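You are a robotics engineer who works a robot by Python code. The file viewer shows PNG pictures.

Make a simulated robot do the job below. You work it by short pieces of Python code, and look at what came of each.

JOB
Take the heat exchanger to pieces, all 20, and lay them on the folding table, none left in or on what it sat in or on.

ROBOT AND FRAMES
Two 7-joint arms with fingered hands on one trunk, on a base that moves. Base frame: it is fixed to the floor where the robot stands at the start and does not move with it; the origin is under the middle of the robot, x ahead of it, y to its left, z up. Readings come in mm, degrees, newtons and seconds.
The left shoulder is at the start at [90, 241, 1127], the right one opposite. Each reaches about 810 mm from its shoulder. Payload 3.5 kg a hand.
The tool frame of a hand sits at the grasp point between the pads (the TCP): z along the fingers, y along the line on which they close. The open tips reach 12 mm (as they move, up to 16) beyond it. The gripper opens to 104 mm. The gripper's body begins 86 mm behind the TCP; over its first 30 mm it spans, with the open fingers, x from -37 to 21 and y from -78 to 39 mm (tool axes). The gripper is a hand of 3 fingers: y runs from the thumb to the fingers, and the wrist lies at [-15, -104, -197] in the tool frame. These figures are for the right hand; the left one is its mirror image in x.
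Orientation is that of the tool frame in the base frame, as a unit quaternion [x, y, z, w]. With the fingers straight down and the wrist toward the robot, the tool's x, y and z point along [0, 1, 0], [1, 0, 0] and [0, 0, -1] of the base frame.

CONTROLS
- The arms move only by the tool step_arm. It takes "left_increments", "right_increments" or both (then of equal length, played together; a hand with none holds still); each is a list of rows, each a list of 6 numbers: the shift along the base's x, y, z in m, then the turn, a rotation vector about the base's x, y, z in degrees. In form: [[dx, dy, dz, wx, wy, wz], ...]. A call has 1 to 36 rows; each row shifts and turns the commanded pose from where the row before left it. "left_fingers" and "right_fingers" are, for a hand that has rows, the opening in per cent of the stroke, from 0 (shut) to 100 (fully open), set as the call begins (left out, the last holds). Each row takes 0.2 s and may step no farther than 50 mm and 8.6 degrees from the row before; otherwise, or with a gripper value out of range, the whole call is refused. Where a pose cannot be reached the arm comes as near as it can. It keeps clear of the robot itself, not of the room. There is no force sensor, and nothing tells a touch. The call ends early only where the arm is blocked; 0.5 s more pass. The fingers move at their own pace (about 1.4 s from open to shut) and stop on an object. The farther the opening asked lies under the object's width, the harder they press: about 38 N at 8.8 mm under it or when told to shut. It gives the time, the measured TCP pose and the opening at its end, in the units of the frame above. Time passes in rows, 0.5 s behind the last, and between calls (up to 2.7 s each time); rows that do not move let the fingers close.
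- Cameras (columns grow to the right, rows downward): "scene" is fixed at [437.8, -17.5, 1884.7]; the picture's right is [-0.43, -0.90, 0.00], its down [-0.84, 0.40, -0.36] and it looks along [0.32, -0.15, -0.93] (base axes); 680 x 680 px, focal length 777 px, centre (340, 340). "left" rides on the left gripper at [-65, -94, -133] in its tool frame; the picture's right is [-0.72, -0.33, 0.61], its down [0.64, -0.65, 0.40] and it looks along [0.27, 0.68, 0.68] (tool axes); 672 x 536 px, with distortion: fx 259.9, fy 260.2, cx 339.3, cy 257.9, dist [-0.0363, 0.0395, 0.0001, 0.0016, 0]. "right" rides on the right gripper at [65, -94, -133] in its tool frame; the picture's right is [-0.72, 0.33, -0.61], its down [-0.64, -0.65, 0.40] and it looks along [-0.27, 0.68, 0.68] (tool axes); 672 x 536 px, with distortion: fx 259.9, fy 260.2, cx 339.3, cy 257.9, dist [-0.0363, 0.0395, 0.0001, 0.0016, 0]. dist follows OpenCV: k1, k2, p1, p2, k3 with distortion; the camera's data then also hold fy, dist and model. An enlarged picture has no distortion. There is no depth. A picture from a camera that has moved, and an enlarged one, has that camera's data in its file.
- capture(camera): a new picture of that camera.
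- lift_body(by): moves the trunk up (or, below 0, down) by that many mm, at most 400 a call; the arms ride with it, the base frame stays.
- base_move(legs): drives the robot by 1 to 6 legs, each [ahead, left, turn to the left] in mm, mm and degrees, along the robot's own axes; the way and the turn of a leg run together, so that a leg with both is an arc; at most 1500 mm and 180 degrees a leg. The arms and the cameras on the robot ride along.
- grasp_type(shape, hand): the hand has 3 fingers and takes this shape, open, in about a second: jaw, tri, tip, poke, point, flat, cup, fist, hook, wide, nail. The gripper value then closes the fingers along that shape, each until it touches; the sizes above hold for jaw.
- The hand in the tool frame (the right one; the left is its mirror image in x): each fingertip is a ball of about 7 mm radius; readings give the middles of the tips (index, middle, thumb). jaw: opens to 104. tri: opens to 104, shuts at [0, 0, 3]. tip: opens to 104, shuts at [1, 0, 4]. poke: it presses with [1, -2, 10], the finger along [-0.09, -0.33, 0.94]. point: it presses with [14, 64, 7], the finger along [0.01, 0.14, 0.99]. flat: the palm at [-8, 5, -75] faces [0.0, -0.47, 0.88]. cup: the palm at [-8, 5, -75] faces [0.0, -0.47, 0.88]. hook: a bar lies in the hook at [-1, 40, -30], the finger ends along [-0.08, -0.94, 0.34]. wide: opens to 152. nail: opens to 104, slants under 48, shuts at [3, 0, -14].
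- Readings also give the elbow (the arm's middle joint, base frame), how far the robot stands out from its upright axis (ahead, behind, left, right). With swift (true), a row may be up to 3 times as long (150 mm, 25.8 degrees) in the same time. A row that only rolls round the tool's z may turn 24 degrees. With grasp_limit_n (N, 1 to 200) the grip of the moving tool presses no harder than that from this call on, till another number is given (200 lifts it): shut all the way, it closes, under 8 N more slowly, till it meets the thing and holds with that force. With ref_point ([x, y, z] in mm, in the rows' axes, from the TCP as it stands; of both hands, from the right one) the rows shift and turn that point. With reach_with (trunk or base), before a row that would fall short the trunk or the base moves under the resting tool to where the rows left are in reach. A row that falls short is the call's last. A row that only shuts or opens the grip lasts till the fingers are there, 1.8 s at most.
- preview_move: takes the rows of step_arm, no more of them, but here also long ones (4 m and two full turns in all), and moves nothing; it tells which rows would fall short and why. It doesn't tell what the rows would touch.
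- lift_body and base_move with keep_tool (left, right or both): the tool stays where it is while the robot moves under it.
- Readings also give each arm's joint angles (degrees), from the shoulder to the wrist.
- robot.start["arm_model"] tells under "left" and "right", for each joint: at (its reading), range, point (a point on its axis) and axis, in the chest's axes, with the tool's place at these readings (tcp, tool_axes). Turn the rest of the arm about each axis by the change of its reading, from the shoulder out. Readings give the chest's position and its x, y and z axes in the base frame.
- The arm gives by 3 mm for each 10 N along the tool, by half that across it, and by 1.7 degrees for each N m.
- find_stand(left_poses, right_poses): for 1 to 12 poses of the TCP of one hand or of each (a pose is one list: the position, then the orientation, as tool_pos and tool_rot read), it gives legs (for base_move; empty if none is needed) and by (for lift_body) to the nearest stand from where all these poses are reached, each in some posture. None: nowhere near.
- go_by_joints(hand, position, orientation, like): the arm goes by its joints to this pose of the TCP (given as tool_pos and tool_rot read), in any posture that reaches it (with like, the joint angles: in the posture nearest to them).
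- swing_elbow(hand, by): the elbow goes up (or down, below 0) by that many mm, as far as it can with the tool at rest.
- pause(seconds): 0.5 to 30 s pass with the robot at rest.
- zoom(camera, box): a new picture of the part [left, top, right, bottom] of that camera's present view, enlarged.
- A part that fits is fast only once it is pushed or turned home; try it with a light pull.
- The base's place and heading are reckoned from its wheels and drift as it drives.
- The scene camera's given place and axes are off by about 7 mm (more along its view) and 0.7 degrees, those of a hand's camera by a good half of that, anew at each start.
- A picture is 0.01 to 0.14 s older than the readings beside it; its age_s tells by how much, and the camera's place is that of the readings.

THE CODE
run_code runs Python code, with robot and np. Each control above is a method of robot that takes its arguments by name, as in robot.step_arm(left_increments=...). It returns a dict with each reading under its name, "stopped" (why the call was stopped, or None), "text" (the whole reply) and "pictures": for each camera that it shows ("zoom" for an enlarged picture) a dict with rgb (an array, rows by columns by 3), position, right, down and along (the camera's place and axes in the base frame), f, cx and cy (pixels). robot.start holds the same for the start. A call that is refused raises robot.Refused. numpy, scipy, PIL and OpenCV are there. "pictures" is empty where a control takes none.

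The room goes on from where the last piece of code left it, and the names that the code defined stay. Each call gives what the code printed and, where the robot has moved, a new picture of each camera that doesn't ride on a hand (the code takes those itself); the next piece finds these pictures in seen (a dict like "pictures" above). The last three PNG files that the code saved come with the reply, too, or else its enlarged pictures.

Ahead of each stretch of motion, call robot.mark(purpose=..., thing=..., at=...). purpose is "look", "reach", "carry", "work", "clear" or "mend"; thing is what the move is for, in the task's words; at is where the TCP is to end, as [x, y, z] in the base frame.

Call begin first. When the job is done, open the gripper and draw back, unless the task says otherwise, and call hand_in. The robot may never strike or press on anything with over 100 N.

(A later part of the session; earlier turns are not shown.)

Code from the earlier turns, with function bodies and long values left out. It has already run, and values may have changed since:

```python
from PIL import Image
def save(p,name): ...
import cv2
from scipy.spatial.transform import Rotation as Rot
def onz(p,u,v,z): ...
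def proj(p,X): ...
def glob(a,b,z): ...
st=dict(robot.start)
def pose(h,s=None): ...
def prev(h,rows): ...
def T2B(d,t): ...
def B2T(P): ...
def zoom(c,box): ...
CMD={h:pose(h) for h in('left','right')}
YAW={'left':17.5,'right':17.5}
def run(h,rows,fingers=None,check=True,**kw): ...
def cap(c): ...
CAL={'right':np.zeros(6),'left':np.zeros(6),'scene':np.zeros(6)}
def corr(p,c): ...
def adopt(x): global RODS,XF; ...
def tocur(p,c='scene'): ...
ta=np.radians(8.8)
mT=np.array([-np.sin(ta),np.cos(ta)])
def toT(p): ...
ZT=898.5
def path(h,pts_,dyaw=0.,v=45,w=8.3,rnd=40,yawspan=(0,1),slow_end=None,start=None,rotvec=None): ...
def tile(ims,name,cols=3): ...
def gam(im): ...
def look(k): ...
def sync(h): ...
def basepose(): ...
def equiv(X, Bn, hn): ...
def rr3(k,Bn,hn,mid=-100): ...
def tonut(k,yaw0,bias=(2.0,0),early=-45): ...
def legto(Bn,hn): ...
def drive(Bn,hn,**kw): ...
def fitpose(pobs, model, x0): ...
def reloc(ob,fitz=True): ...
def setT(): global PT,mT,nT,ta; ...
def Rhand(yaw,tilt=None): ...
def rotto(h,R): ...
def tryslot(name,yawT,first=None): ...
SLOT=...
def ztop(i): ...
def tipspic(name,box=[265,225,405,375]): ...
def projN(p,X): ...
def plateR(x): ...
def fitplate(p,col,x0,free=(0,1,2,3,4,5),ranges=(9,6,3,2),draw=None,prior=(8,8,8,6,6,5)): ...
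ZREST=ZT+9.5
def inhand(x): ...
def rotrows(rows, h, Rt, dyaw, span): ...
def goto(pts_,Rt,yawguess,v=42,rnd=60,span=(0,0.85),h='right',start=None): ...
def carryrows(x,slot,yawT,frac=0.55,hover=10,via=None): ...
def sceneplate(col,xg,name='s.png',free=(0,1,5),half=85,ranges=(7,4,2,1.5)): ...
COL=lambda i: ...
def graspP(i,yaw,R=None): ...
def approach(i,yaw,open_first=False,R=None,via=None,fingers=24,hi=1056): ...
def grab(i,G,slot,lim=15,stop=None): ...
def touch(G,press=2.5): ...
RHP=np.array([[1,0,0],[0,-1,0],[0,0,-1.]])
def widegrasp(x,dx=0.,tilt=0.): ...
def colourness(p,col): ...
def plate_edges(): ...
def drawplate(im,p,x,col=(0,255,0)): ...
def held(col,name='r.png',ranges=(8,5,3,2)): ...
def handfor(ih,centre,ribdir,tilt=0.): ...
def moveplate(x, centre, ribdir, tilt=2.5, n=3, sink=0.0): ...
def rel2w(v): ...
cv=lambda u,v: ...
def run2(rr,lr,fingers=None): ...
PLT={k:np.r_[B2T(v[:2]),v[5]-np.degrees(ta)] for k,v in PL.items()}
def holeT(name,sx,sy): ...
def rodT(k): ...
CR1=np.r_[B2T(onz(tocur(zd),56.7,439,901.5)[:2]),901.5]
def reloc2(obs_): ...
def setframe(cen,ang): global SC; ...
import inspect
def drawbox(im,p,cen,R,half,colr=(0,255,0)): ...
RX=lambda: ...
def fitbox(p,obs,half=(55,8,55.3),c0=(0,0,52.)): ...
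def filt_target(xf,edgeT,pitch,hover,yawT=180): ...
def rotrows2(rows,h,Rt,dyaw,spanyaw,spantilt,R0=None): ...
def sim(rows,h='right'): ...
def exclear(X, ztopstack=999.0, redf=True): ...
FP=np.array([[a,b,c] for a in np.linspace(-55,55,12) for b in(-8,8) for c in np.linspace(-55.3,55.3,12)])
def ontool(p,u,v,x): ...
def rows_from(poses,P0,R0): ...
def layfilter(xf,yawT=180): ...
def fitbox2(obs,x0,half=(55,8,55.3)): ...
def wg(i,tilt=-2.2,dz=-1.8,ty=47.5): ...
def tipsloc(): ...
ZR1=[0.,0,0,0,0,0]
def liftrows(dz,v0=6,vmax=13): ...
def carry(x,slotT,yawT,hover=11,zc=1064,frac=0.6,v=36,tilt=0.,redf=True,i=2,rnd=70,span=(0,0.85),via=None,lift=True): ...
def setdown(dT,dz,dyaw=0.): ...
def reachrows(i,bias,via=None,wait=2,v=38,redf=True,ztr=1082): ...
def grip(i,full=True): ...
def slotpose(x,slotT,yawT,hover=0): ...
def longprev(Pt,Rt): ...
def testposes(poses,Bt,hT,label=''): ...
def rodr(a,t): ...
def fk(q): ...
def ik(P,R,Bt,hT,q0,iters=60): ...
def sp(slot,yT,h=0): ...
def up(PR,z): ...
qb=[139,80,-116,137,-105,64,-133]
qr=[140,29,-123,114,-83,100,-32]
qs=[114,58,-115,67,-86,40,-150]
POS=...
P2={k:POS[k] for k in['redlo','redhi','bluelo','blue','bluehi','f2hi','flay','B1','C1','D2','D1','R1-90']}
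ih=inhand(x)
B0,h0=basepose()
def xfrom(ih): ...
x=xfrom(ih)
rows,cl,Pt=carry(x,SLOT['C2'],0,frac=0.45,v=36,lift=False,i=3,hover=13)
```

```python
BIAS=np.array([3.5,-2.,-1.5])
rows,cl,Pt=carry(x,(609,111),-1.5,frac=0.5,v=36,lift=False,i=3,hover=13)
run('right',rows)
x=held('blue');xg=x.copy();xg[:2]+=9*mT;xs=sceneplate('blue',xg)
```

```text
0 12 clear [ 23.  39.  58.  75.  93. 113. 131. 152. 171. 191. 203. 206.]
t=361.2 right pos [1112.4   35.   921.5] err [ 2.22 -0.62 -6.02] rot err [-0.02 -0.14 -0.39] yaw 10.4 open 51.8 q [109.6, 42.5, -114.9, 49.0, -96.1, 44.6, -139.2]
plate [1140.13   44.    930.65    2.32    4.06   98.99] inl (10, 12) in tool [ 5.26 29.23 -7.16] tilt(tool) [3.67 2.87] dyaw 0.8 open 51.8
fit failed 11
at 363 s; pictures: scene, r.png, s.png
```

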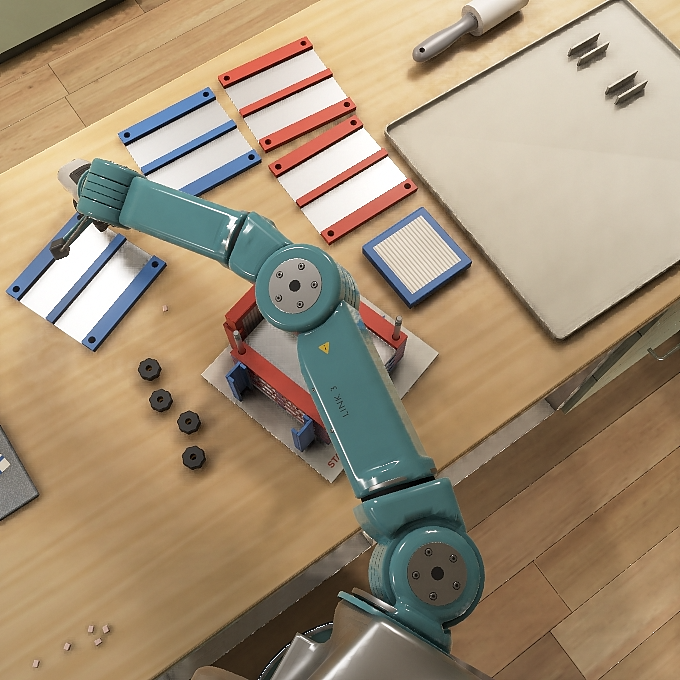

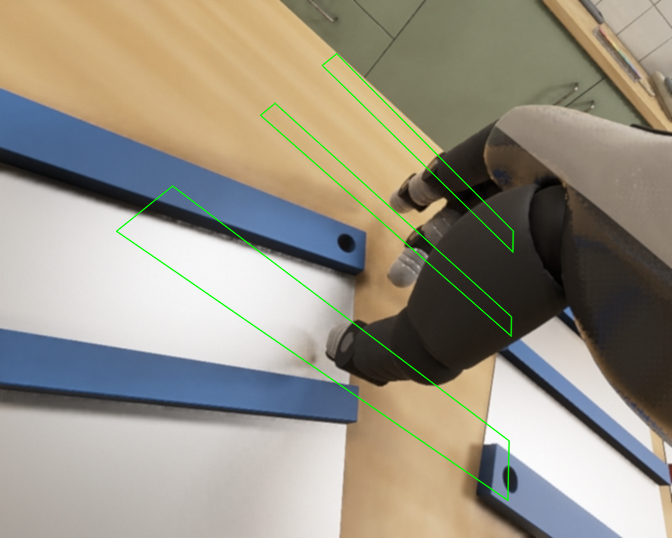

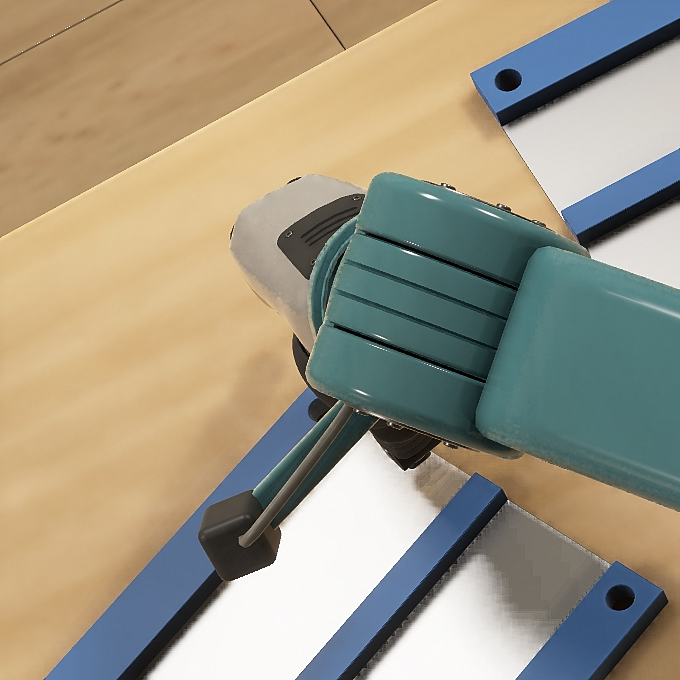

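```python
ps=tocur(cap('scene'))
cs=[onz(ps,u,v,ZREST) for u,v in[(7,291),(95,349),(166,263)]];cen=(cs[0]+cs[2])/2;d=cs[2]-cs[1];ang=np.degrees(np.arctan2(d[1],d[0]))+180
xs=sceneplate('blue',np.r_[cen[:2],ZREST,0,0,ang],half=100);print(xs)
ph=corr(cap('right'),CAL['right']);save(ph,'r.png')
z_=zoom('right',[0,120,440,470]);p=corr(z_,CAL['right']);im=np.asarray(p['rgb']).astype(np.uint8).copy()
xg=xs.copy();xg[:2]-=8*mT;xg[5]-=1
r_=fitplate(p,'blue',xg,free=(0,1,5),ranges=(10,6,3,2),draw=im);print(r_,B2T(r_[0][:2]));Image.fromarray(im).save('z.png');xh=r_[0]
print(B2T(pose('right')[0]))
for uv in[(149,369),(161,400),(189,422),(193,458)]: print(B2T(onz(ps,*uv,ZT+18)))
```

```text
scene: T [503.62 179.25] z 908.0 rot 21.7 (128, 163)
[1033.14   89.47  908.      0.      0.    120.33]
(array([1034.29,   83.73,  908.  ,    0.  ,    0.  ,  119.98]), 83, 93) [503.9  173.41]
[573.83 113.52]
[329.76 174.39]
[283.28 182.72]
[236.76 167.68]
[193.04 187.64]
at 365 s; pictures: s.png, r.png, z.png
```

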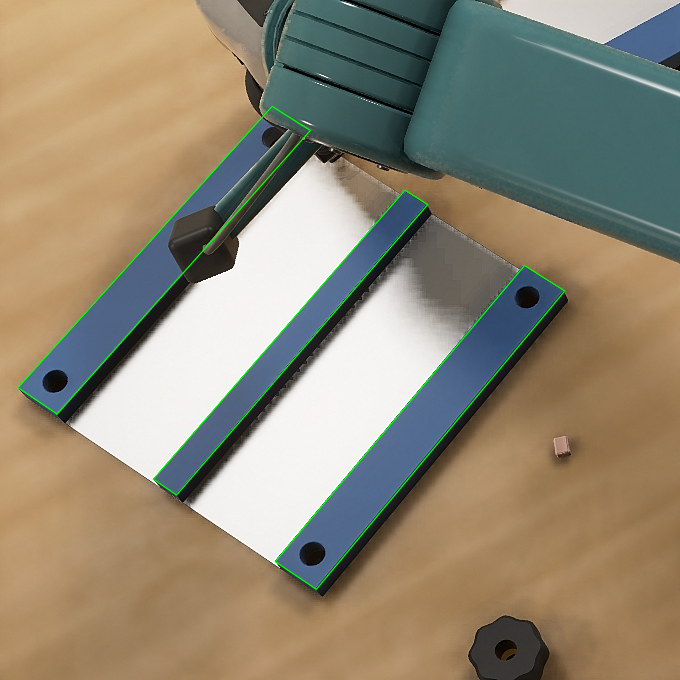

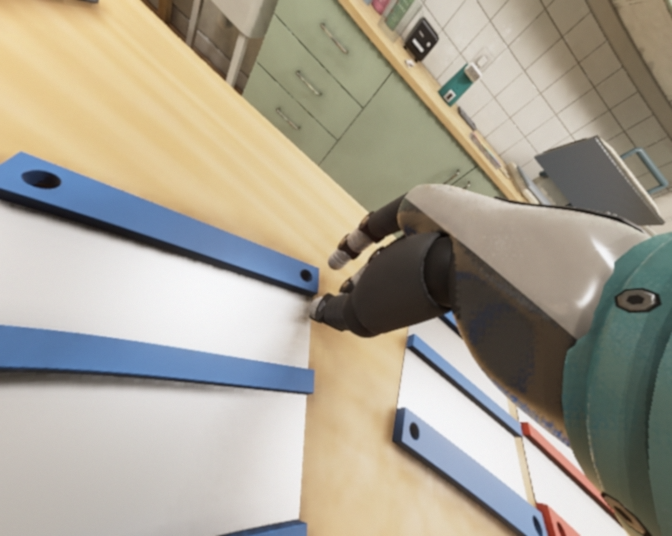

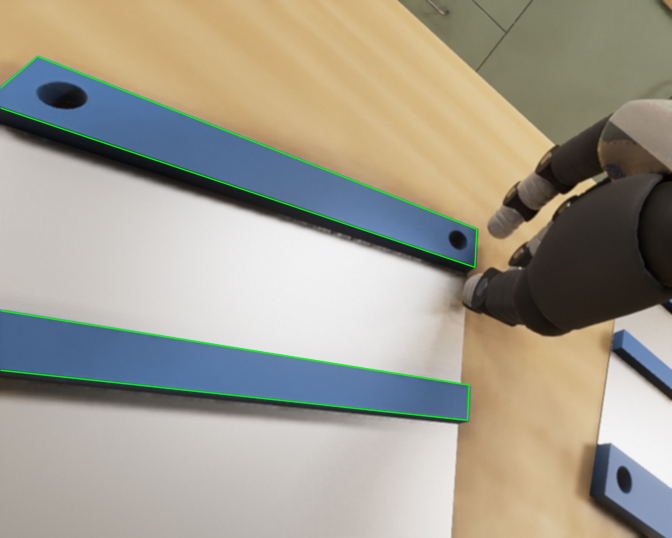

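```python
def wgx(x,tilt=-2.2,dz=0.4,ty=48.5):
    Rp=plateR(x);R=Rp@RHP@Rot.from_euler('x',tilt,degrees=True).as_matrix()
    return x[:3]+Rp@np.array([0,-13.2,dz])-R@np.array([-2.4,ty,3.9]),R,x[5]-90
G,Rg,yw=wgx(xh,tilt=-1.3);print(G)
bias=np.array([2.2,-1.,-2.5]);P=CMD['right'][0]
rows=goto([P+[0,0,28],G-bias+[0,0,36],G-bias+[0,0,8]],Rg,yw,v=24,rnd=25,span=(0.15,0.85))
rows+=[[0,0,-0.005,0,0,0]];print(len(rows))
robot.mark(purpose='mend',thing='plate 4: grip it where it fell',at=[float(a) for a in G])
run('right',rows,fingers=93)
def tipsin(x):
    P,R=pose('right');Rp=plateR(x);return [(Rp.T@(P+R@np.array(t_)-x[:3])).round(1) for t_ in st['right_fingertips']]
print(tipsin(xh),pose('right')[0]-G)
```

```text
[1002.45   68.14  911.2 ]
9
t=367.8 right pos [1005.3   71.2  913.7] err [ 5.05  2.06 -3.  ] rot err [-0.01 -0.29 -0.65] yaw 31.7 open 97.2 q [118.2, 54.8, -118.8, 83.7, -103.8, 44.5, -138.3]
[array([  9. , -23.1,   3. ]), array([ -7.7, -24.3,   4. ]), array([ 3.5, 87.9,  1.1])] [2.85 3.06 2.5 ]
at 368 s; pictures: scene
```

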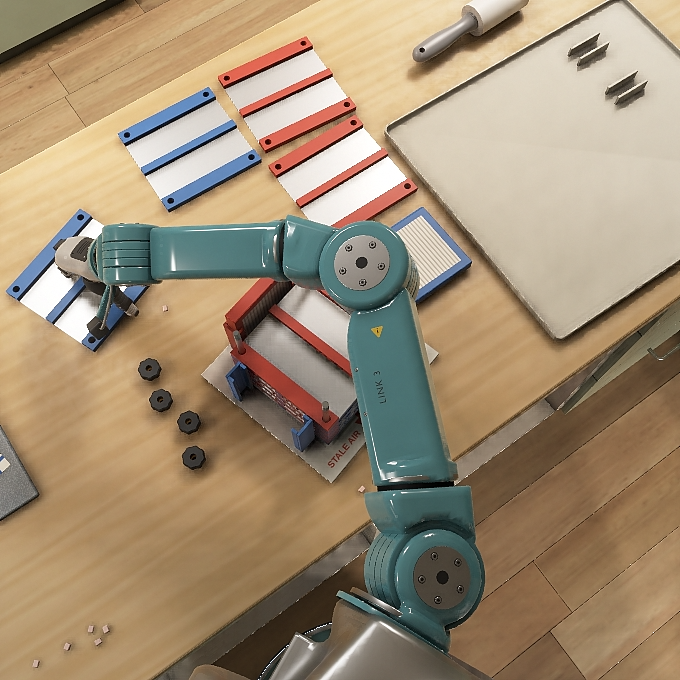

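```python
d=G-pose('right')[0];d[:2]*=0.8
run('right',[[float(d[0]/1000),float(d[1]/1000),float(d[2]*0.5/1000),0,0,0.5],[0,0,float(d[2]*0.5/1000),0,0,0]])
print(tipsin(xh),pose('right')[0]-G)
save(zoom('right',[300,235,370,291]),'z0.png')
run('right',[ZR1]*3,fingers=0,grasp_limit_n=20);print(tipsin(xh),st['right_fingertips'])
save(zoom('right',[300,235,370,291]),'z.png')
x=held('blue')
```

```text
t=368.6 right pos [1003.    68.6  911.6] err [ 5.03  1.92 -2.6 ] rot err [ 0.04 -0.2  -0.48] yaw 32.2 open 97.2 q [118.1, 55.4, -118.8, 84.4, -104.1, 44.1, -138.6]
[array([  8.5, -19.7,   0.8]), array([ -8.2, -21.1,   1.9]), array([ 1.7, 91.2, -1. ])] [0.55 0.46 0.4 ]
t=370.0 right pos [1002.1   66.4  911.4] err [ 4.13 -0.28 -2.8 ] rot err [-0.02 -0.3  -0.48] yaw 32.2 open 90.2 q [118.1, 55.4, -118.8, 84.4, -104.0, 44.2, -138.7]
[array([  6.5, -13.5,  -0.4]), array([-10. ,  -9.3,   0.6]), array([ 1.3, 88.3, -2.3])] [[5.4, 49.9, 5.1], [-11.1, 45.7, 4.1], [0.3, -51.9, 4.3]]
plate [1032.69   81.88  908.76   -0.25   -0.35  119.71] inl (110, 120) in tool [-1.88 34.14  3.57] tilt(tool) [-0.18 -0.39] dyaw -0.3 open 90.2
at 370 s; pictures: scene, z0.png, z.png, r.png
```

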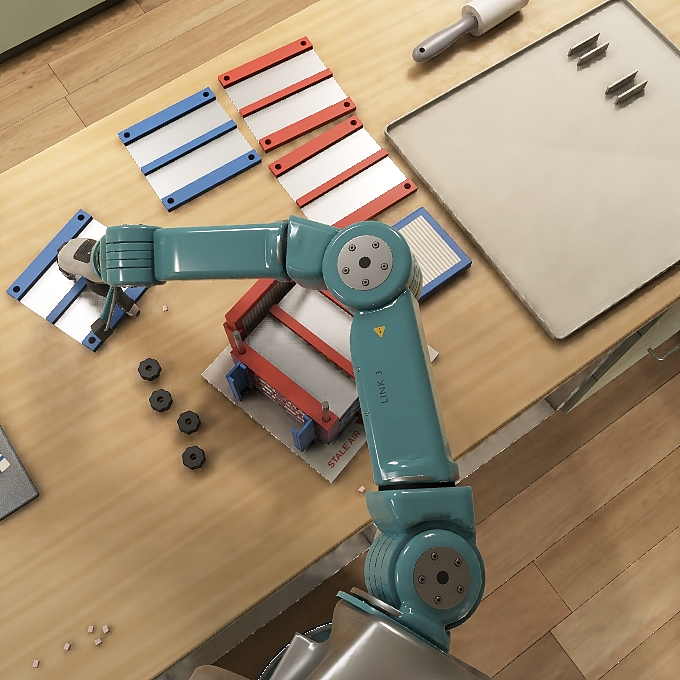

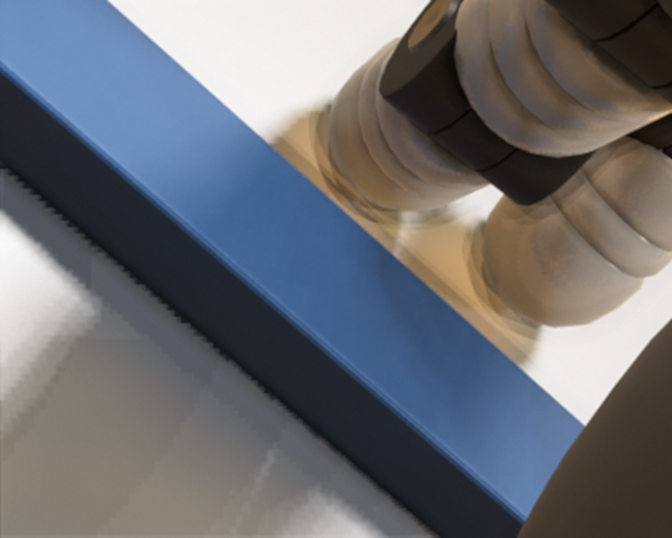

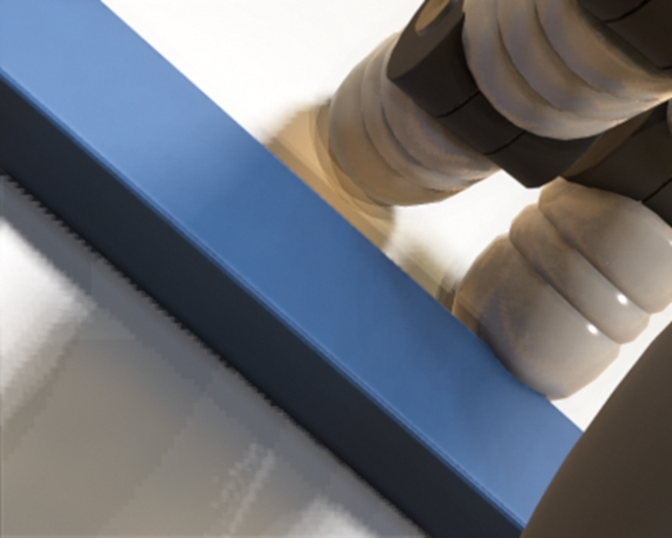

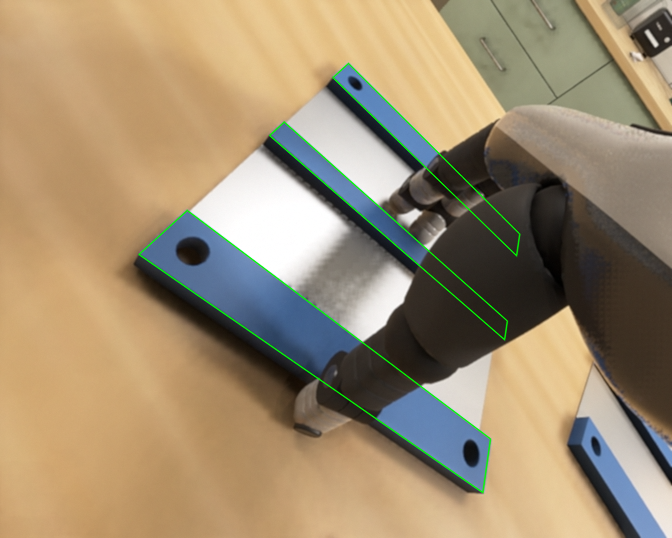

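```python
run('right',[[0,0,0.001,0,0,0]]*3+[ZR1]);print(tipsin(xh),st['right_fingertips'])
save(zoom('right',[300,235,370,291]),'z.png')
x=held('blue')
```

```text
t=370.9 right pos [1002.3   67.6  911.9] err [ 4.33  0.92 -5.3 ] rot err [-0.02 -0.3  -0.48] yaw 32.2 open 90.9 q [118.3, 55.7, -118.7, 84.6, -104.0, 44.3, -138.8]
[array([  9. , -11.4,  -0.9]), array([ -9. , -11. ,   0.8]), array([ 3. , 83.8, -1.4])] [[7.0, 47.0, 6.1], [-11.0, 46.7, 4.4], [1.0, -48.2, 4.0]]
plate [1034.62   83.35  907.96   -0.47    0.08  119.43] inl (109, 119) in tool [-2.51 35.75  4.92] tilt(tool) [ 0.31 -0.36] dyaw -0.6 open 90.9
at 371 s; pictures: scene, z.png, r.png
```

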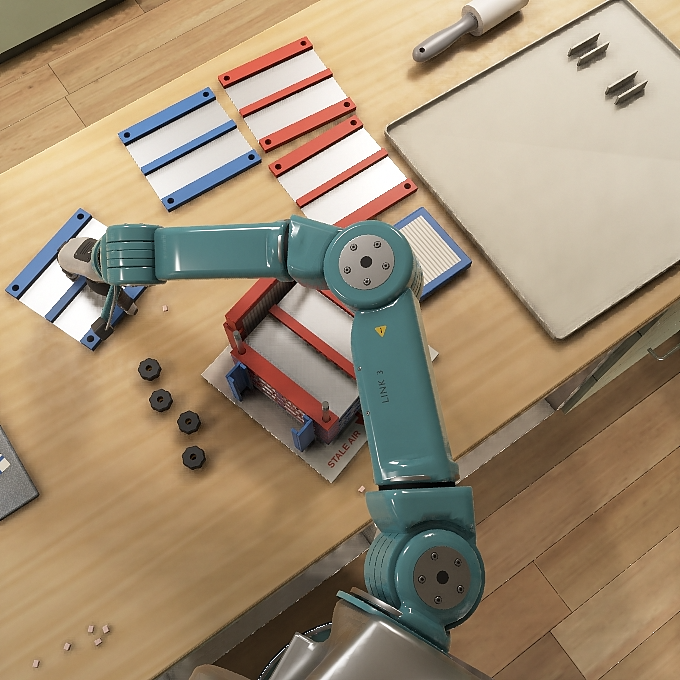

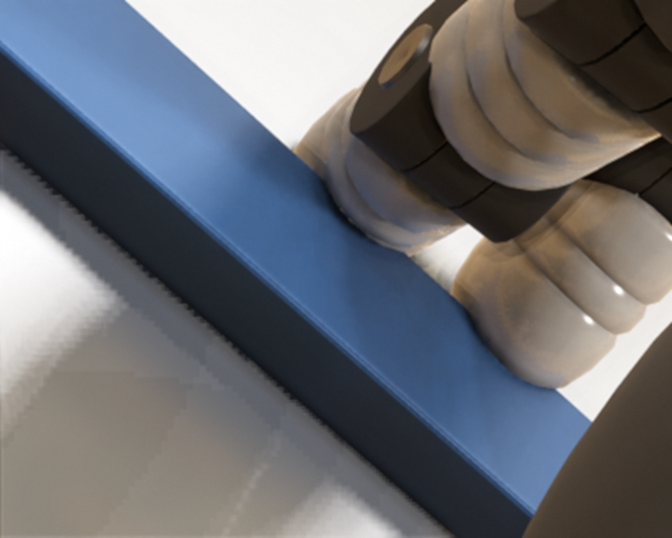

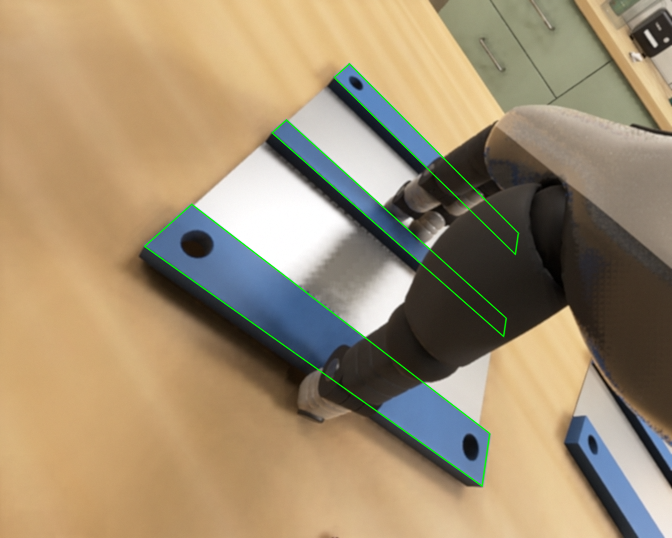

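```python
BIAS=np.array([3.5,0.,-5.3])
ih=inhand(x);Pt,Rt=handfor(ih,np.r_[T2B(610,114),ZREST+3.5],np.degrees(ta)-0.35+90,0.5);Pt-=BIAS;P=CMD['right'][0]
rows=[[0,0,0.002,0,0,0],[0,0,0.003,0,0,0]]+goto([Pt],Rt,np.degrees(ta),v=24,start=P+[0,0,5],span=(0,0.9))
robot.mark(purpose='carry',thing='plate 4 to its place on the table',at=[float(a) for a in Pt])
run('right',rows);print(st['right_fingertips'])
save(zoom('right',[300,235,370,291]),'z.png')
x=held('blue');xg=x.copy();xg[:2]+=6*mT;xs=sceneplate('blue',xg)
```

```text
t=373.0 right pos [1114.4   39.7  919.5] err [ 5.62  1.84 -1.38] rot err [-0.24  0.11 -0.24] yaw 10.6 open 90.9 q [108.8, 38.6, -113.8, 42.5, -92.9, 48.2, -144.9]
[[7.0, 47.0, 6.1], [-11.0, 46.7, 4.4], [1.0, -48.2, 4.0]]
plate [1151.15   40.78  912.32    0.56    1.41   97.88] inl (100, 108) in tool [-4.42 36.34  7.95] tilt(tool) [1.31 0.76] dyaw -0.7 open 90.9
scene: T [613.06 122.59] z 912.3 rot -0.2 (80, 106)
at 373 s; pictures: scene, z.png, r.png, s.png
```

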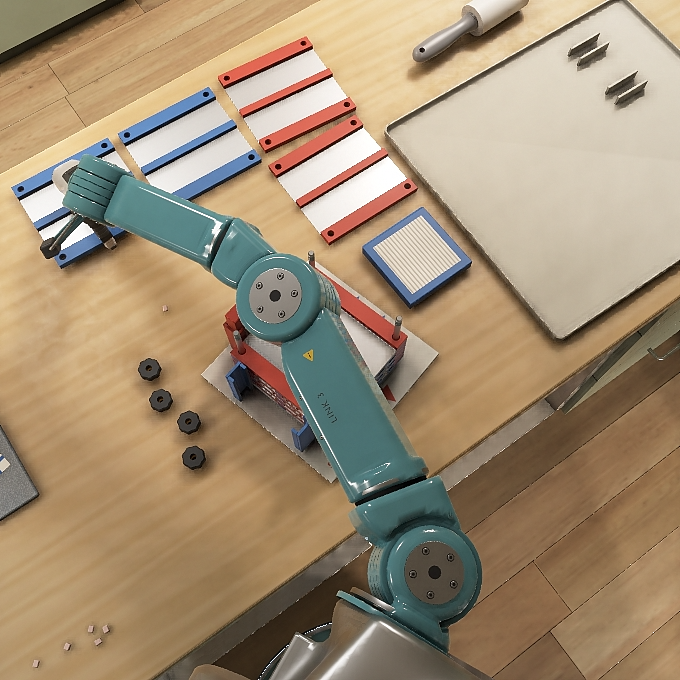

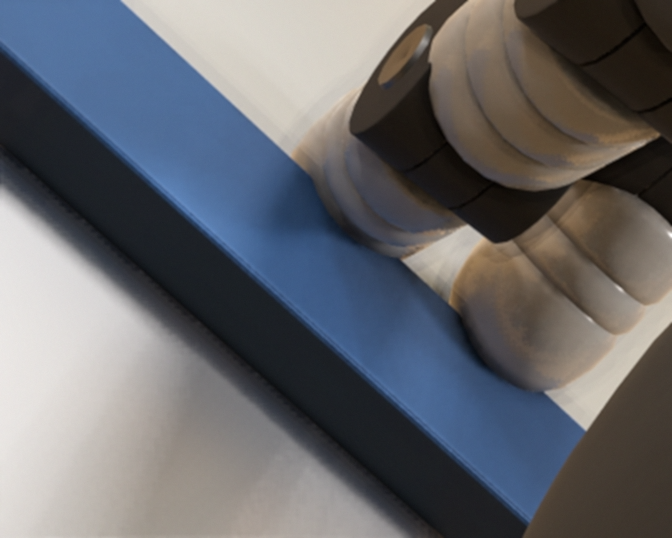

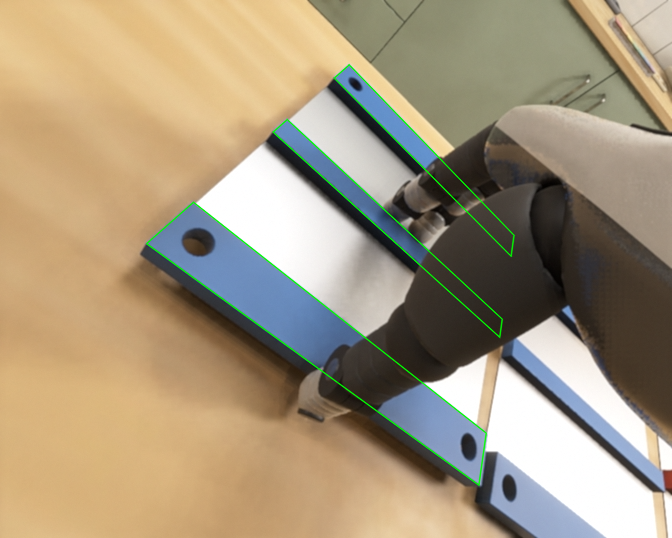

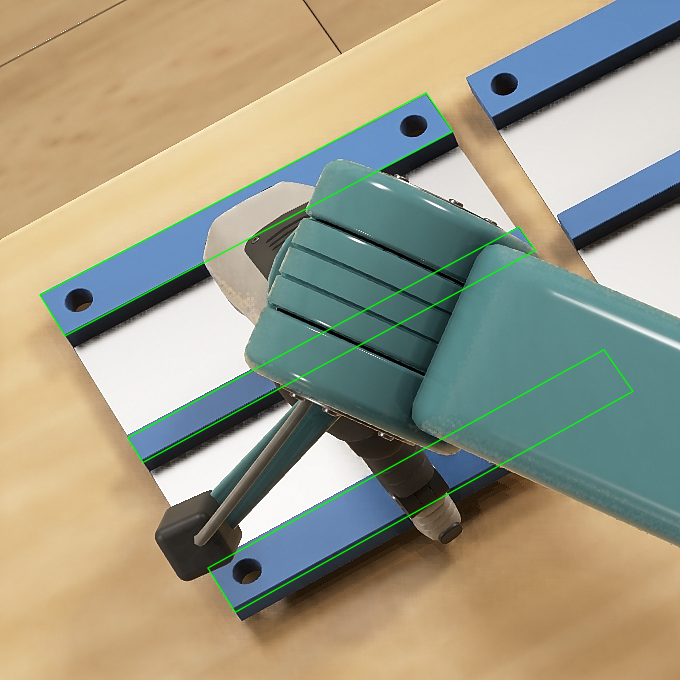

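```python
run('right',setdown((-2,-2.5),8.0))
# where the hand must wait so that, after the base move, it stands short of the red filter
Bn=T2B(-274,318);hn=np.degrees(ta)+6-0.6
W=equiv(np.r_[T2B(330,40),1095],Bn,hn);print(B2T(W))
P=CMD['right'][0];B0,h0=basepose()
robot.mark(purpose='clear',thing='plate 4',at=[float(a) for a in W])
rows=[ZR1]*2+[[0,0,0.008,0,0,0]]+goto([P+[0,0,60]+(W-P)*0.1,W],Rhand(XF[3]+(h0-hn),0),YAW['right'],v=40,rnd=60,start=P+[0,0,8],span=(0.25,1))
print(len(rows),prev('right',rows))
run('right',rows,fingers=93)
xs=sceneplate('blue',np.r_[T2B(611,120),ZREST,0,0,np.degrees(ta)+90])
save(cap('left'),'l.png')
```

```text
t=373.9 right pos [1112.3   36.   913. ] err [5.12 0.92 0.12] rot err [-0.12 -0.29 -0.24] yaw 10.6 open 91.0 q [108.7, 40.0, -114.6, 45.0, -94.4, 46.9, -142.8]
[385.45 172.3 ]
11 every row is in reach
right fingertips at the last pose, as now bent (base frame): [[952.0, 102.0, 1086.0], [963.0, 90.0, 1088.0], [886.0, 31.0, 1088.0]]
t=377.2 right pos [ 921.7   62.9 1092.3] err [ 4.36 -1.98 -2.7 ] rot err [-0.04 -0.11 -0.49] yaw 45.6 open 95.9 q [137.8, 60.8, -109.1, 94.1, -85.8, 67.7, -156.8]
scene: T [610.39 119.46] z 908.0 rot -0.1 (82, 87)
at 377 s; pictures: scene, s.png, l.png
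```

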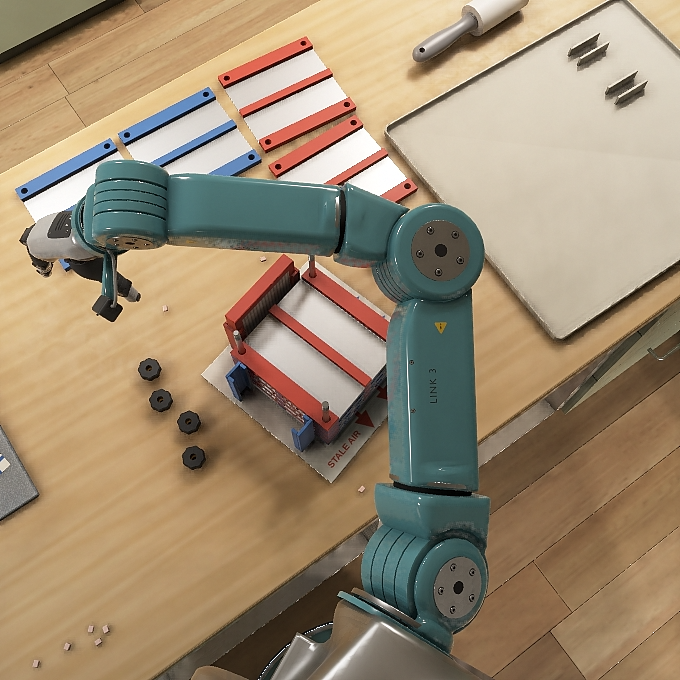

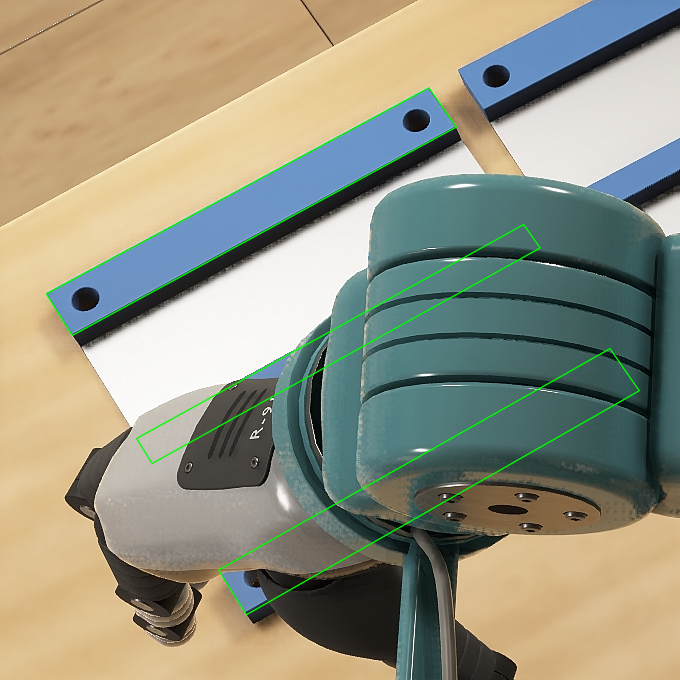

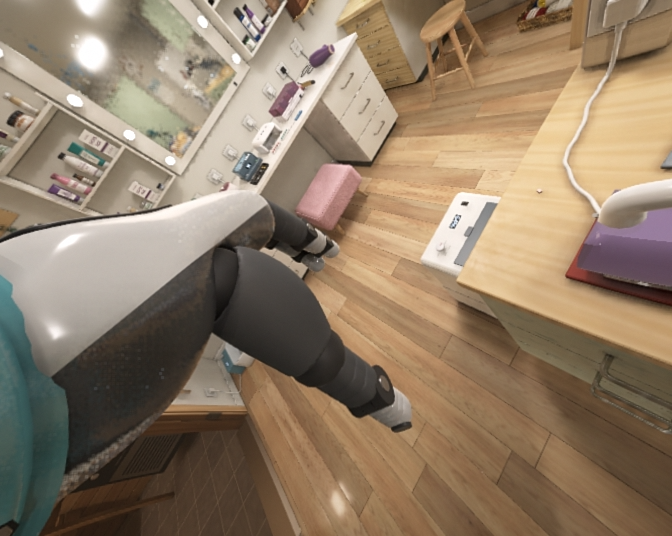

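```python
robot.mark(purpose='reach',thing='red filter of the heat exchanger',at=[float(a) for a in np.r_[T2B(330,40),1095]])
drive(Bn,hn)
PLT['A2']=np.array([433.5,-210.8,90.3]);PLT['C2']=np.array([610.4,119.5,89.9])
ph=cap('right');im=np.asarray(ph['rgb']).astype(np.uint8).copy();pc=corr(ph,CAL['right'])
for a in(-69,69):
    for b in(-69,69): u_=proj(pc,glob(a,b,1041));print(a,b,u_);cv2.circle(im,tuple(np.round(u_).astype(int)),4,(255,0,255),1)
Image.fromarray(im).save('r.png')
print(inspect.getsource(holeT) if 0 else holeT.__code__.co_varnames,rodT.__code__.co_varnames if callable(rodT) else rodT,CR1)
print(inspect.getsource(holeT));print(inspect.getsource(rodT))
```

```text
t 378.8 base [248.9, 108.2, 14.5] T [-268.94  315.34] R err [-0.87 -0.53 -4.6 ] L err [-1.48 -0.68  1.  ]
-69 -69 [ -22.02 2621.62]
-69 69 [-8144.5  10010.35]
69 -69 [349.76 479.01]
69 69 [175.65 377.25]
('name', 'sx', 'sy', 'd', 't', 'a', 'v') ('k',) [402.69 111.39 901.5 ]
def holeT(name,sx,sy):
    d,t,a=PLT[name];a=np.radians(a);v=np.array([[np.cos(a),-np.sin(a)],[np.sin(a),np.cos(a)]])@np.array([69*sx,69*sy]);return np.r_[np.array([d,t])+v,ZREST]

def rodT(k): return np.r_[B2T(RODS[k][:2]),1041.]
at 379 s; pictures: scene, r.png
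```

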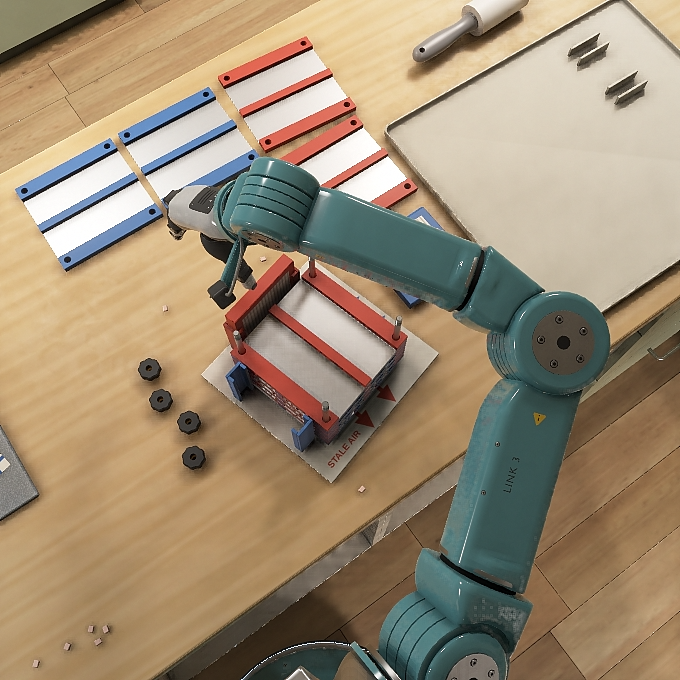

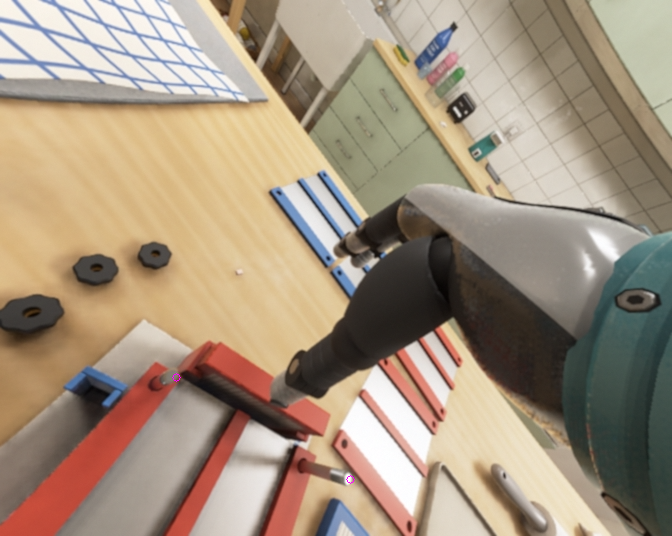

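```python
def T2W(L): return np.r_[T2B(*L[:2]),L[2]]
def lmk(Ls,half=14):
    ph=cap('right');pc=corr(ph,CAL['right']);zs_=[];ims=[]
    for L in Ls:
        u,v=proj(pc,T2W(L));z=zoom('right',[u-half*1.254,v-half,u+half*1.254,v+half]);zs_.append(z)
        im=np.asarray(z['rgb']).astype(np.uint8).copy();uv=proj(corr(z,CAL['right']),T2W(L));print(L,uv)
        cv2.drawMarker(im,tuple(np.round(uv).astype(int)),(0,255,0),0,14,1);ims.append(cv2.resize(im,(336,268),interpolation=cv2.INTER_AREA))
    tile(ims,'z.png',3);return zs_
RT={(a,b):np.r_[B2T(glob(a,b,0)),1041.] for a in(-69,69) for b in(-69,69)}
Ls=[RT[(69,69)],RT[(69,-69)],holeT('C2',1,1),holeT('A2',1,1),holeT('A2',-1,1),CR1]
zs_=lmk(Ls)
```

```text
[ 256.98   65.26 1041.  ] [337.67 272.  ]
[ 295.06  -67.38 1041.  ] [338.9  270.39]
[541.52 188.62 908.  ] [336.24 270.05]
[ 364.14 -142.16  908.  ] [341.23 273.35]
Traceback (most recent call last):
  File "code157", line 11, in <module>
    zs_=lmk(Ls)
  File "code157", line 5, in lmk
    u,v=proj(pc,T2W(L));z=zoom('right',[u-half*1.254,v-half,u+half*1.254,v+half]);zs_.append(z)
                          ~~~~^^^^^^^^^^^^^^^^^^^^^^^^^^^^^^^^^^^^^^^^^^^^^^^^^^^
  File "code13", line 13, in zoom
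    def zoom(c,box): return robot.zoom(camera=c,box=[int(round(b)) for b in box])['pictures']['zoom']
                            ~~~~~~~~~~^^^^^^^^^^^^^^^^^^^^^^^^^^^^^^^^^^^^^^^^^^^
Refused: 541 is not a number from 0 to 536
at 379 s; pictures: 1184_zoom.png, 1185_zoom.png, 1186_zoom.png
```

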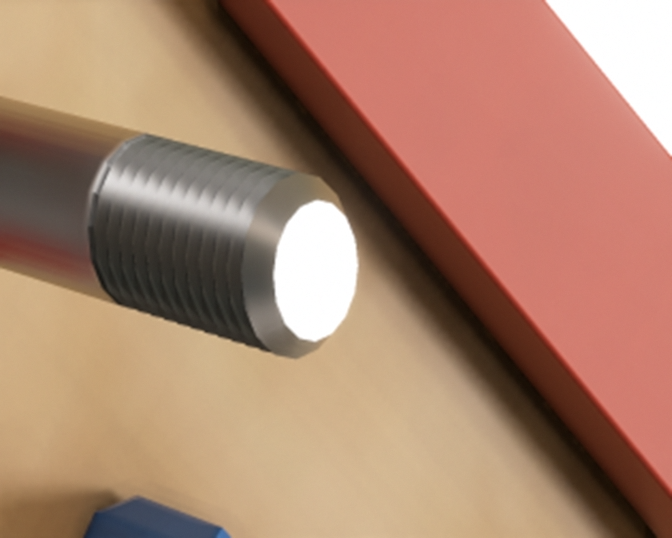

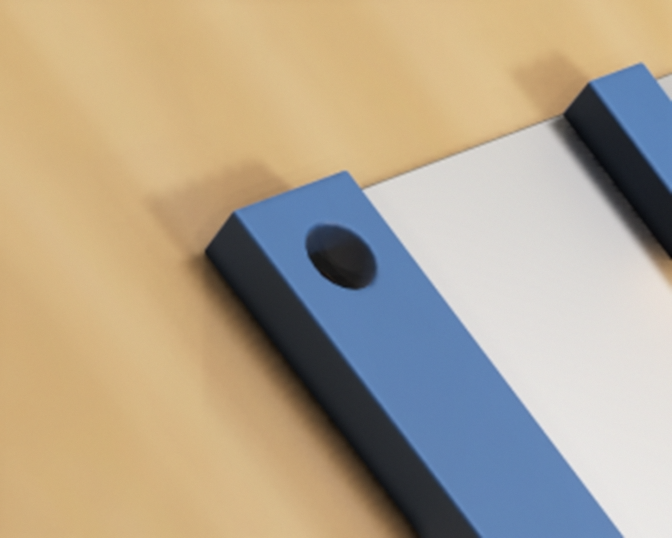

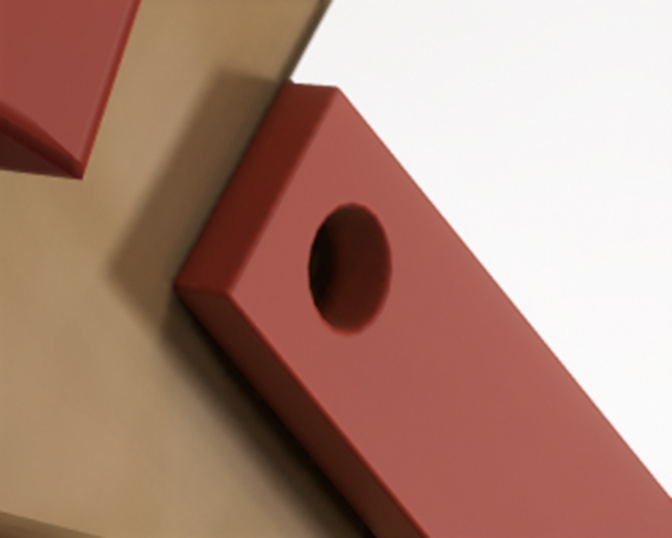

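```python
Ls=[RT[(69,69)],RT[(69,-69)],holeT('C2',1,1),holeT('A2',1,1),CR1]
zs_=lmk(Ls)
```

```text
[ 256.98   65.26 1041.  ] [337.67 272.  ]
[ 295.06  -67.38 1041.  ] [338.9  270.39]
[541.52 188.62 908.  ] [336.24 270.05]
[ 364.14 -142.16  908.  ] [341.23 273.35]
[402.69 111.39 901.5 ] [338.62 269.38]
at 379 s; pictures: z.png
```

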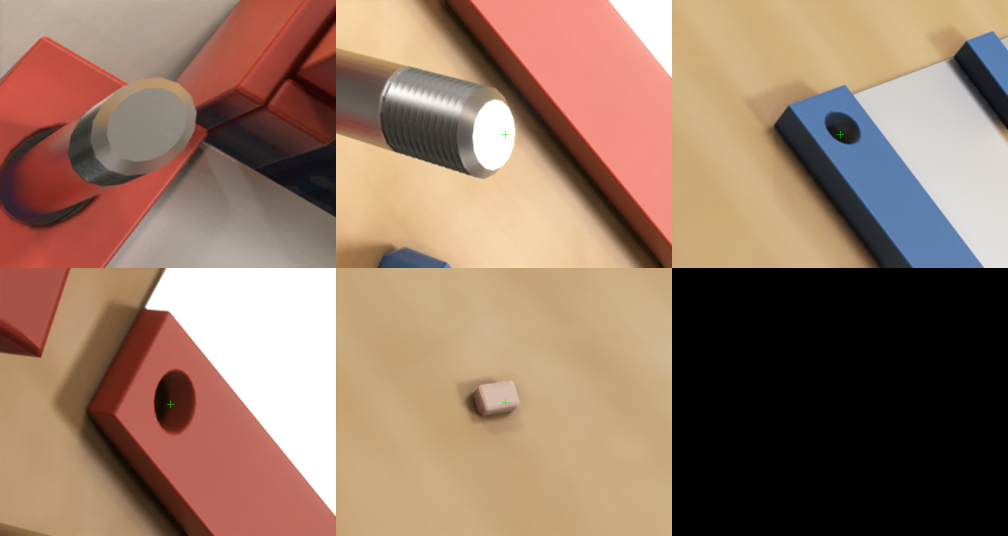

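```python
cen,ang=reloc2([(zs_[0],(297,237),Ls[0],1.),(zs_[1],(316,270),Ls[1],1.),(zs_[2],(341,257),Ls[2],2.),(zs_[3],(350,268),Ls[3],2.),(zs_[4],(322,259),Ls[4],2.)])
setframe(cen,ang)
BIAS=np.array([-0.5,-0.5,-2.])
G=glob(96,0,1010.);P=CMD['right'][0]
rows=goto([glob(96,0,1060)-BIAS,G-BIAS],Rhand(XF[3],0),YAW['right'],v=22,rnd=30,span=(0,0.6));print(len(rows))
robot.mark(purpose='reach',thing='red filter of the heat exchanger',at=[float(a) for a in G])
run('right',rows,fingers=30);print(tipsloc())
z_=zoom('right',[230,190,450,366]);p=corr(z_,CAL['right']);im=np.asarray(p['rgb']).astype(np.uint8).copy()
drawbox(im,p,glob(96,0,(1014.5+903.9)/2),RX(),(8,55,55.3));Image.fromarray(im).save('r.png')
```

```text
frame [ 771.34 -149.56] 24.416625732636344 dz 0.7373591199702201 was [ 772.42 -151.69] 24.64169586971688 res [ 0.17  0.2   0.13 -0.27 -0.42  0.25 -1.01  0.28  0.43 -0.13  0.49]
6
t=380.5 right pos [ 858.2 -109.5 1007.6] err [-1.06 -0.13 -4.4 ] rot err [-0.06 -0.1  -0.33] yaw 26.2 open 30.2 q [132.0, 73.9, -111.6, 107.6, -95.1, 61.4, -154.0]
[array([ 117.2,    6.7, 1004.3]), array([ 118.2,  -10.8, 1003.8]), array([  74.2,    1.1, 1004.8])]
at 381 s; pictures: scene, r.png
```

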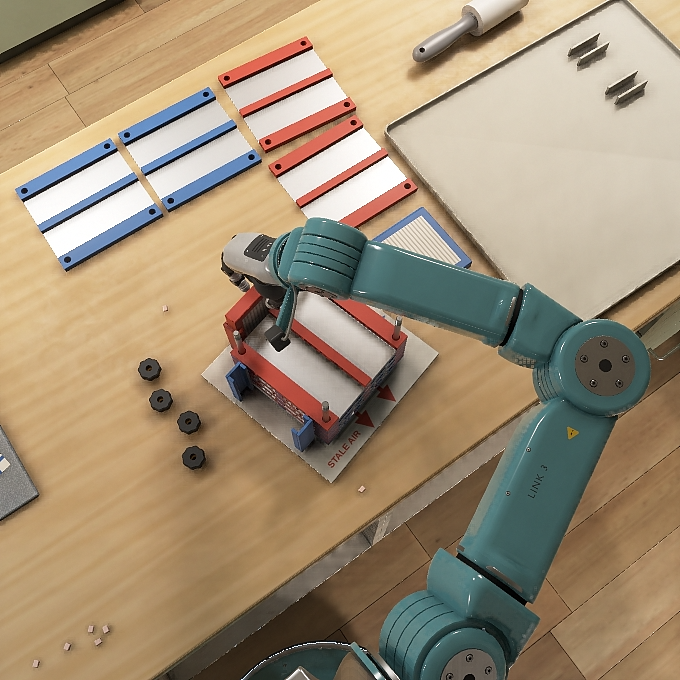

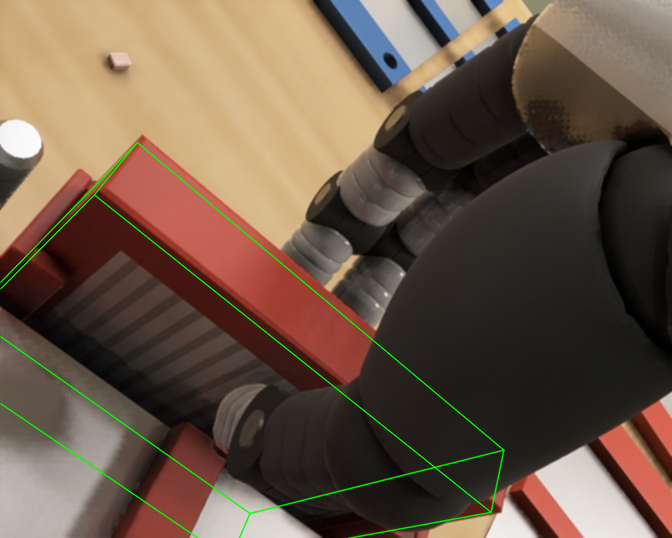

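```python
robot.mark(purpose='work',thing='red filter: pull it up out of its guides',at=[float(a) for a in glob(96,0,1160)])
run('right',[[0,0,0.003,0,0,0]]+[ZR1]*3,fingers=0,grasp_limit_n=20)
print(st['right_fingertips'])
assert 10<st['right_opening']<21
run('right',[[0,0,d/1000,0,0,0] for d in (4,9,14,18,22,24,24,22,15)])
z_=zoom('right',[130,115,470,470]);p=corr(z_,CAL['right']);im=np.asarray(p['rgb']).astype(np.uint8).copy()
P,R=pose('right');print(st['right_fingertips'])
drawbox(im,p,P+R@np.array([0,0,49.]),R,(55,8,55.3));Image.fromarray(im).save('r.png')
```

```text
t=381.9 right pos [ 858.9 -110.3 1011. ] err [-0.36 -0.93 -4.  ] rot err [-0.1   0.06 -0.33] yaw 26.2 open 11.3 q [132.3, 73.7, -111.4, 107.4, -94.8, 61.8, -154.2]
[[6.2, 12.1, 3.5], [-11.3, 12.6, 3.2], [0.1, -15.0, 4.4]]
t=384.2 right pos [ 859.9 -108.8 1163. ] err [ 0.64  0.57 -4.  ] rot err [ 0.06  0.1  -0.33] yaw 26.2 open 10.3 q [146.8, 63.1, -105.5, 91.0, -80.8, 79.8, -161.6]
[[8.3, 11.9, 4.6], [-10.8, 12.3, 2.9], [0.1, -15.0, 4.4]]
at 384 s; pictures: scene, r.png
```

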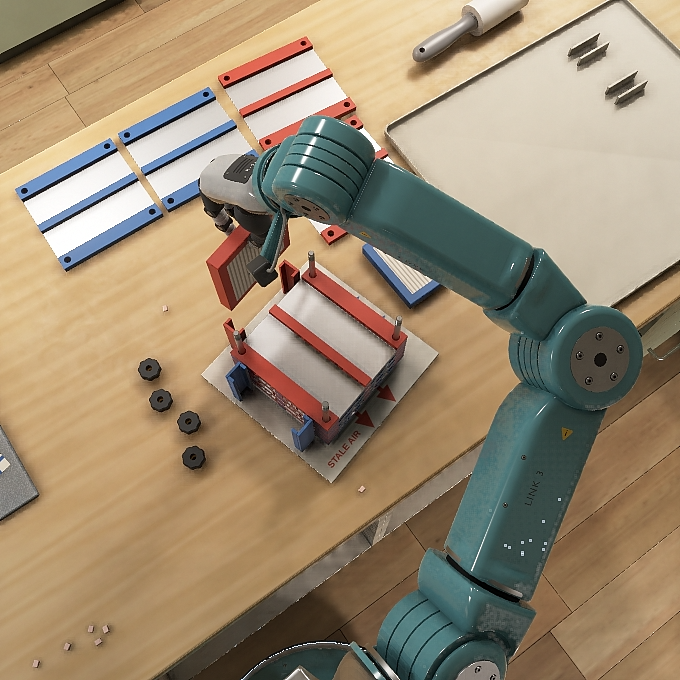

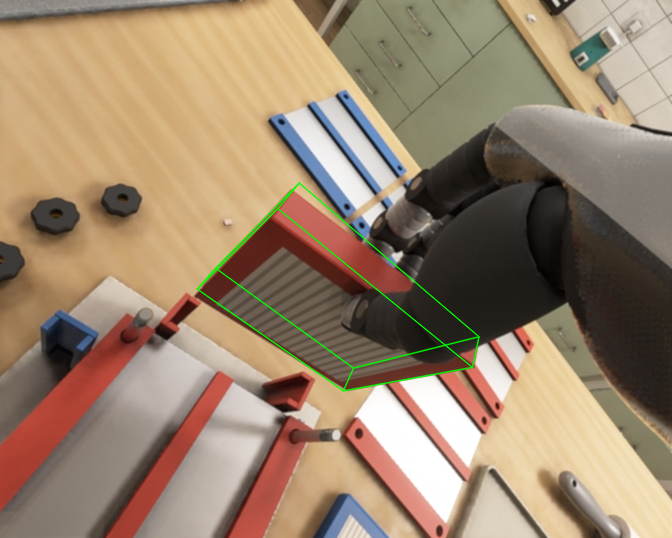

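```python
z2=zoom('right',[210,215,380,400]);p2=corr(z2,CAL['right'])
xf2=fitbox(p,[((1,1,-1),(295,189)),((1,-1,-1),(272,215)),((1,-1,1),(197,291)),((-1,-1,1),(344,390)),((-1,-1,-1),(470,369))])
im=np.asarray(p2['rgb']).astype(np.uint8).copy();drawbox(im,p2,P+R@xf2[:3],R@Rot.from_rotvec(np.radians(xf2[3:])).as_matrix(),(55,8,55.3));Image.fromarray(im).save('z.png')
BIAS=np.array([0.,0,-4.])
Pt,Rt=filt_target(xf2,(195,-233),72,9);Pt=Pt-BIAS;print(B2T(Pt))
for via,sy,stl,v in[([np.r_[T2B(150,-150),1168],np.r_[T2B(100,-233),1100]],(0,0.9),(0.3,0.93),21),([np.r_[T2B(110,-232),1168]],(0,0.9),(0.35,0.93),21)]:
    rows=path('right',via+[Pt],v=v,rnd=110)
    rows=rotrows2(rows,'right',Rt,np.degrees(ta)-180-YAW['right'],sy,stl)
    cl=[exclear(P_+BIAS+(xf2[:3]+FP)@R_.T,980,False) for P_,R_ in sim(rows)]
    print(len(rows),max(np.linalg.norm(r_[3:]) for r_ in rows),np.round(cl))
    print(prev('right',rows))
```

```text
[-0.71 -0.47 50.73 -1.01 -0.39 -0.78] [-0.75 -0.45  0.74  0.11  0.18  0.33 -0.11 -0.25 -0.14  0.27 -0.18 -0.16 -0.32 -0.2  -0.08 -0.16]
[  96.22 -233.36]
24 10.314670987569322 [17. 17. 28. 39. 39. 22. 17. 16. 15. 14. 13. 13. 19. 27. 34. 35. 31. 25. 26. 40. 50. 47. 35. 29.]
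right hand would fall short: row 9, 10, 11, 12, 13, 14, 15, 16, 17, 18, 19, 20, 21, 22, 23, 24 (row 9: joint 1, 6 at its end (1 is at the shoulder); short by 22.0 mm and 10.0 degrees; another posture of the arm reaches the last pose; with reach_with the robot looks for a place from which the rows are in reach)
right fingertips at the last pose, as now bent (base frame): [[691.0, -385.0, 935.0], [688.0, -366.0, 935.0], [697.0, -377.0, 960.0]]
24 10.512651245904987 [17. 16. 26. 34. 36. 29. 25. 25. 25. 27. 30. 36. 42. 46. 49. 46. 38. 29. 29. 41. 51. 47. 35. 29.]
right hand would fall short: row 9, 10, 11, 12, 13, 14, 15, 16, 17, 18, 19, 20, 21, 22, 23, 24 (row 9: joint 1, 6 at its end (1 is at the shoulder); short by 20.0 mm and 9.0 degrees; another posture of the arm reaches the last pose; with reach_with the robot looks for a place from which the rows are in reach)
right fingertips at the last pose, as now bent (base frame): [[691.0, -385.0, 936.0], [687.0, -366.0, 935.0], [696.0, -377.0, 960.0]]
at 384 s; pictures: scene, z.png
```

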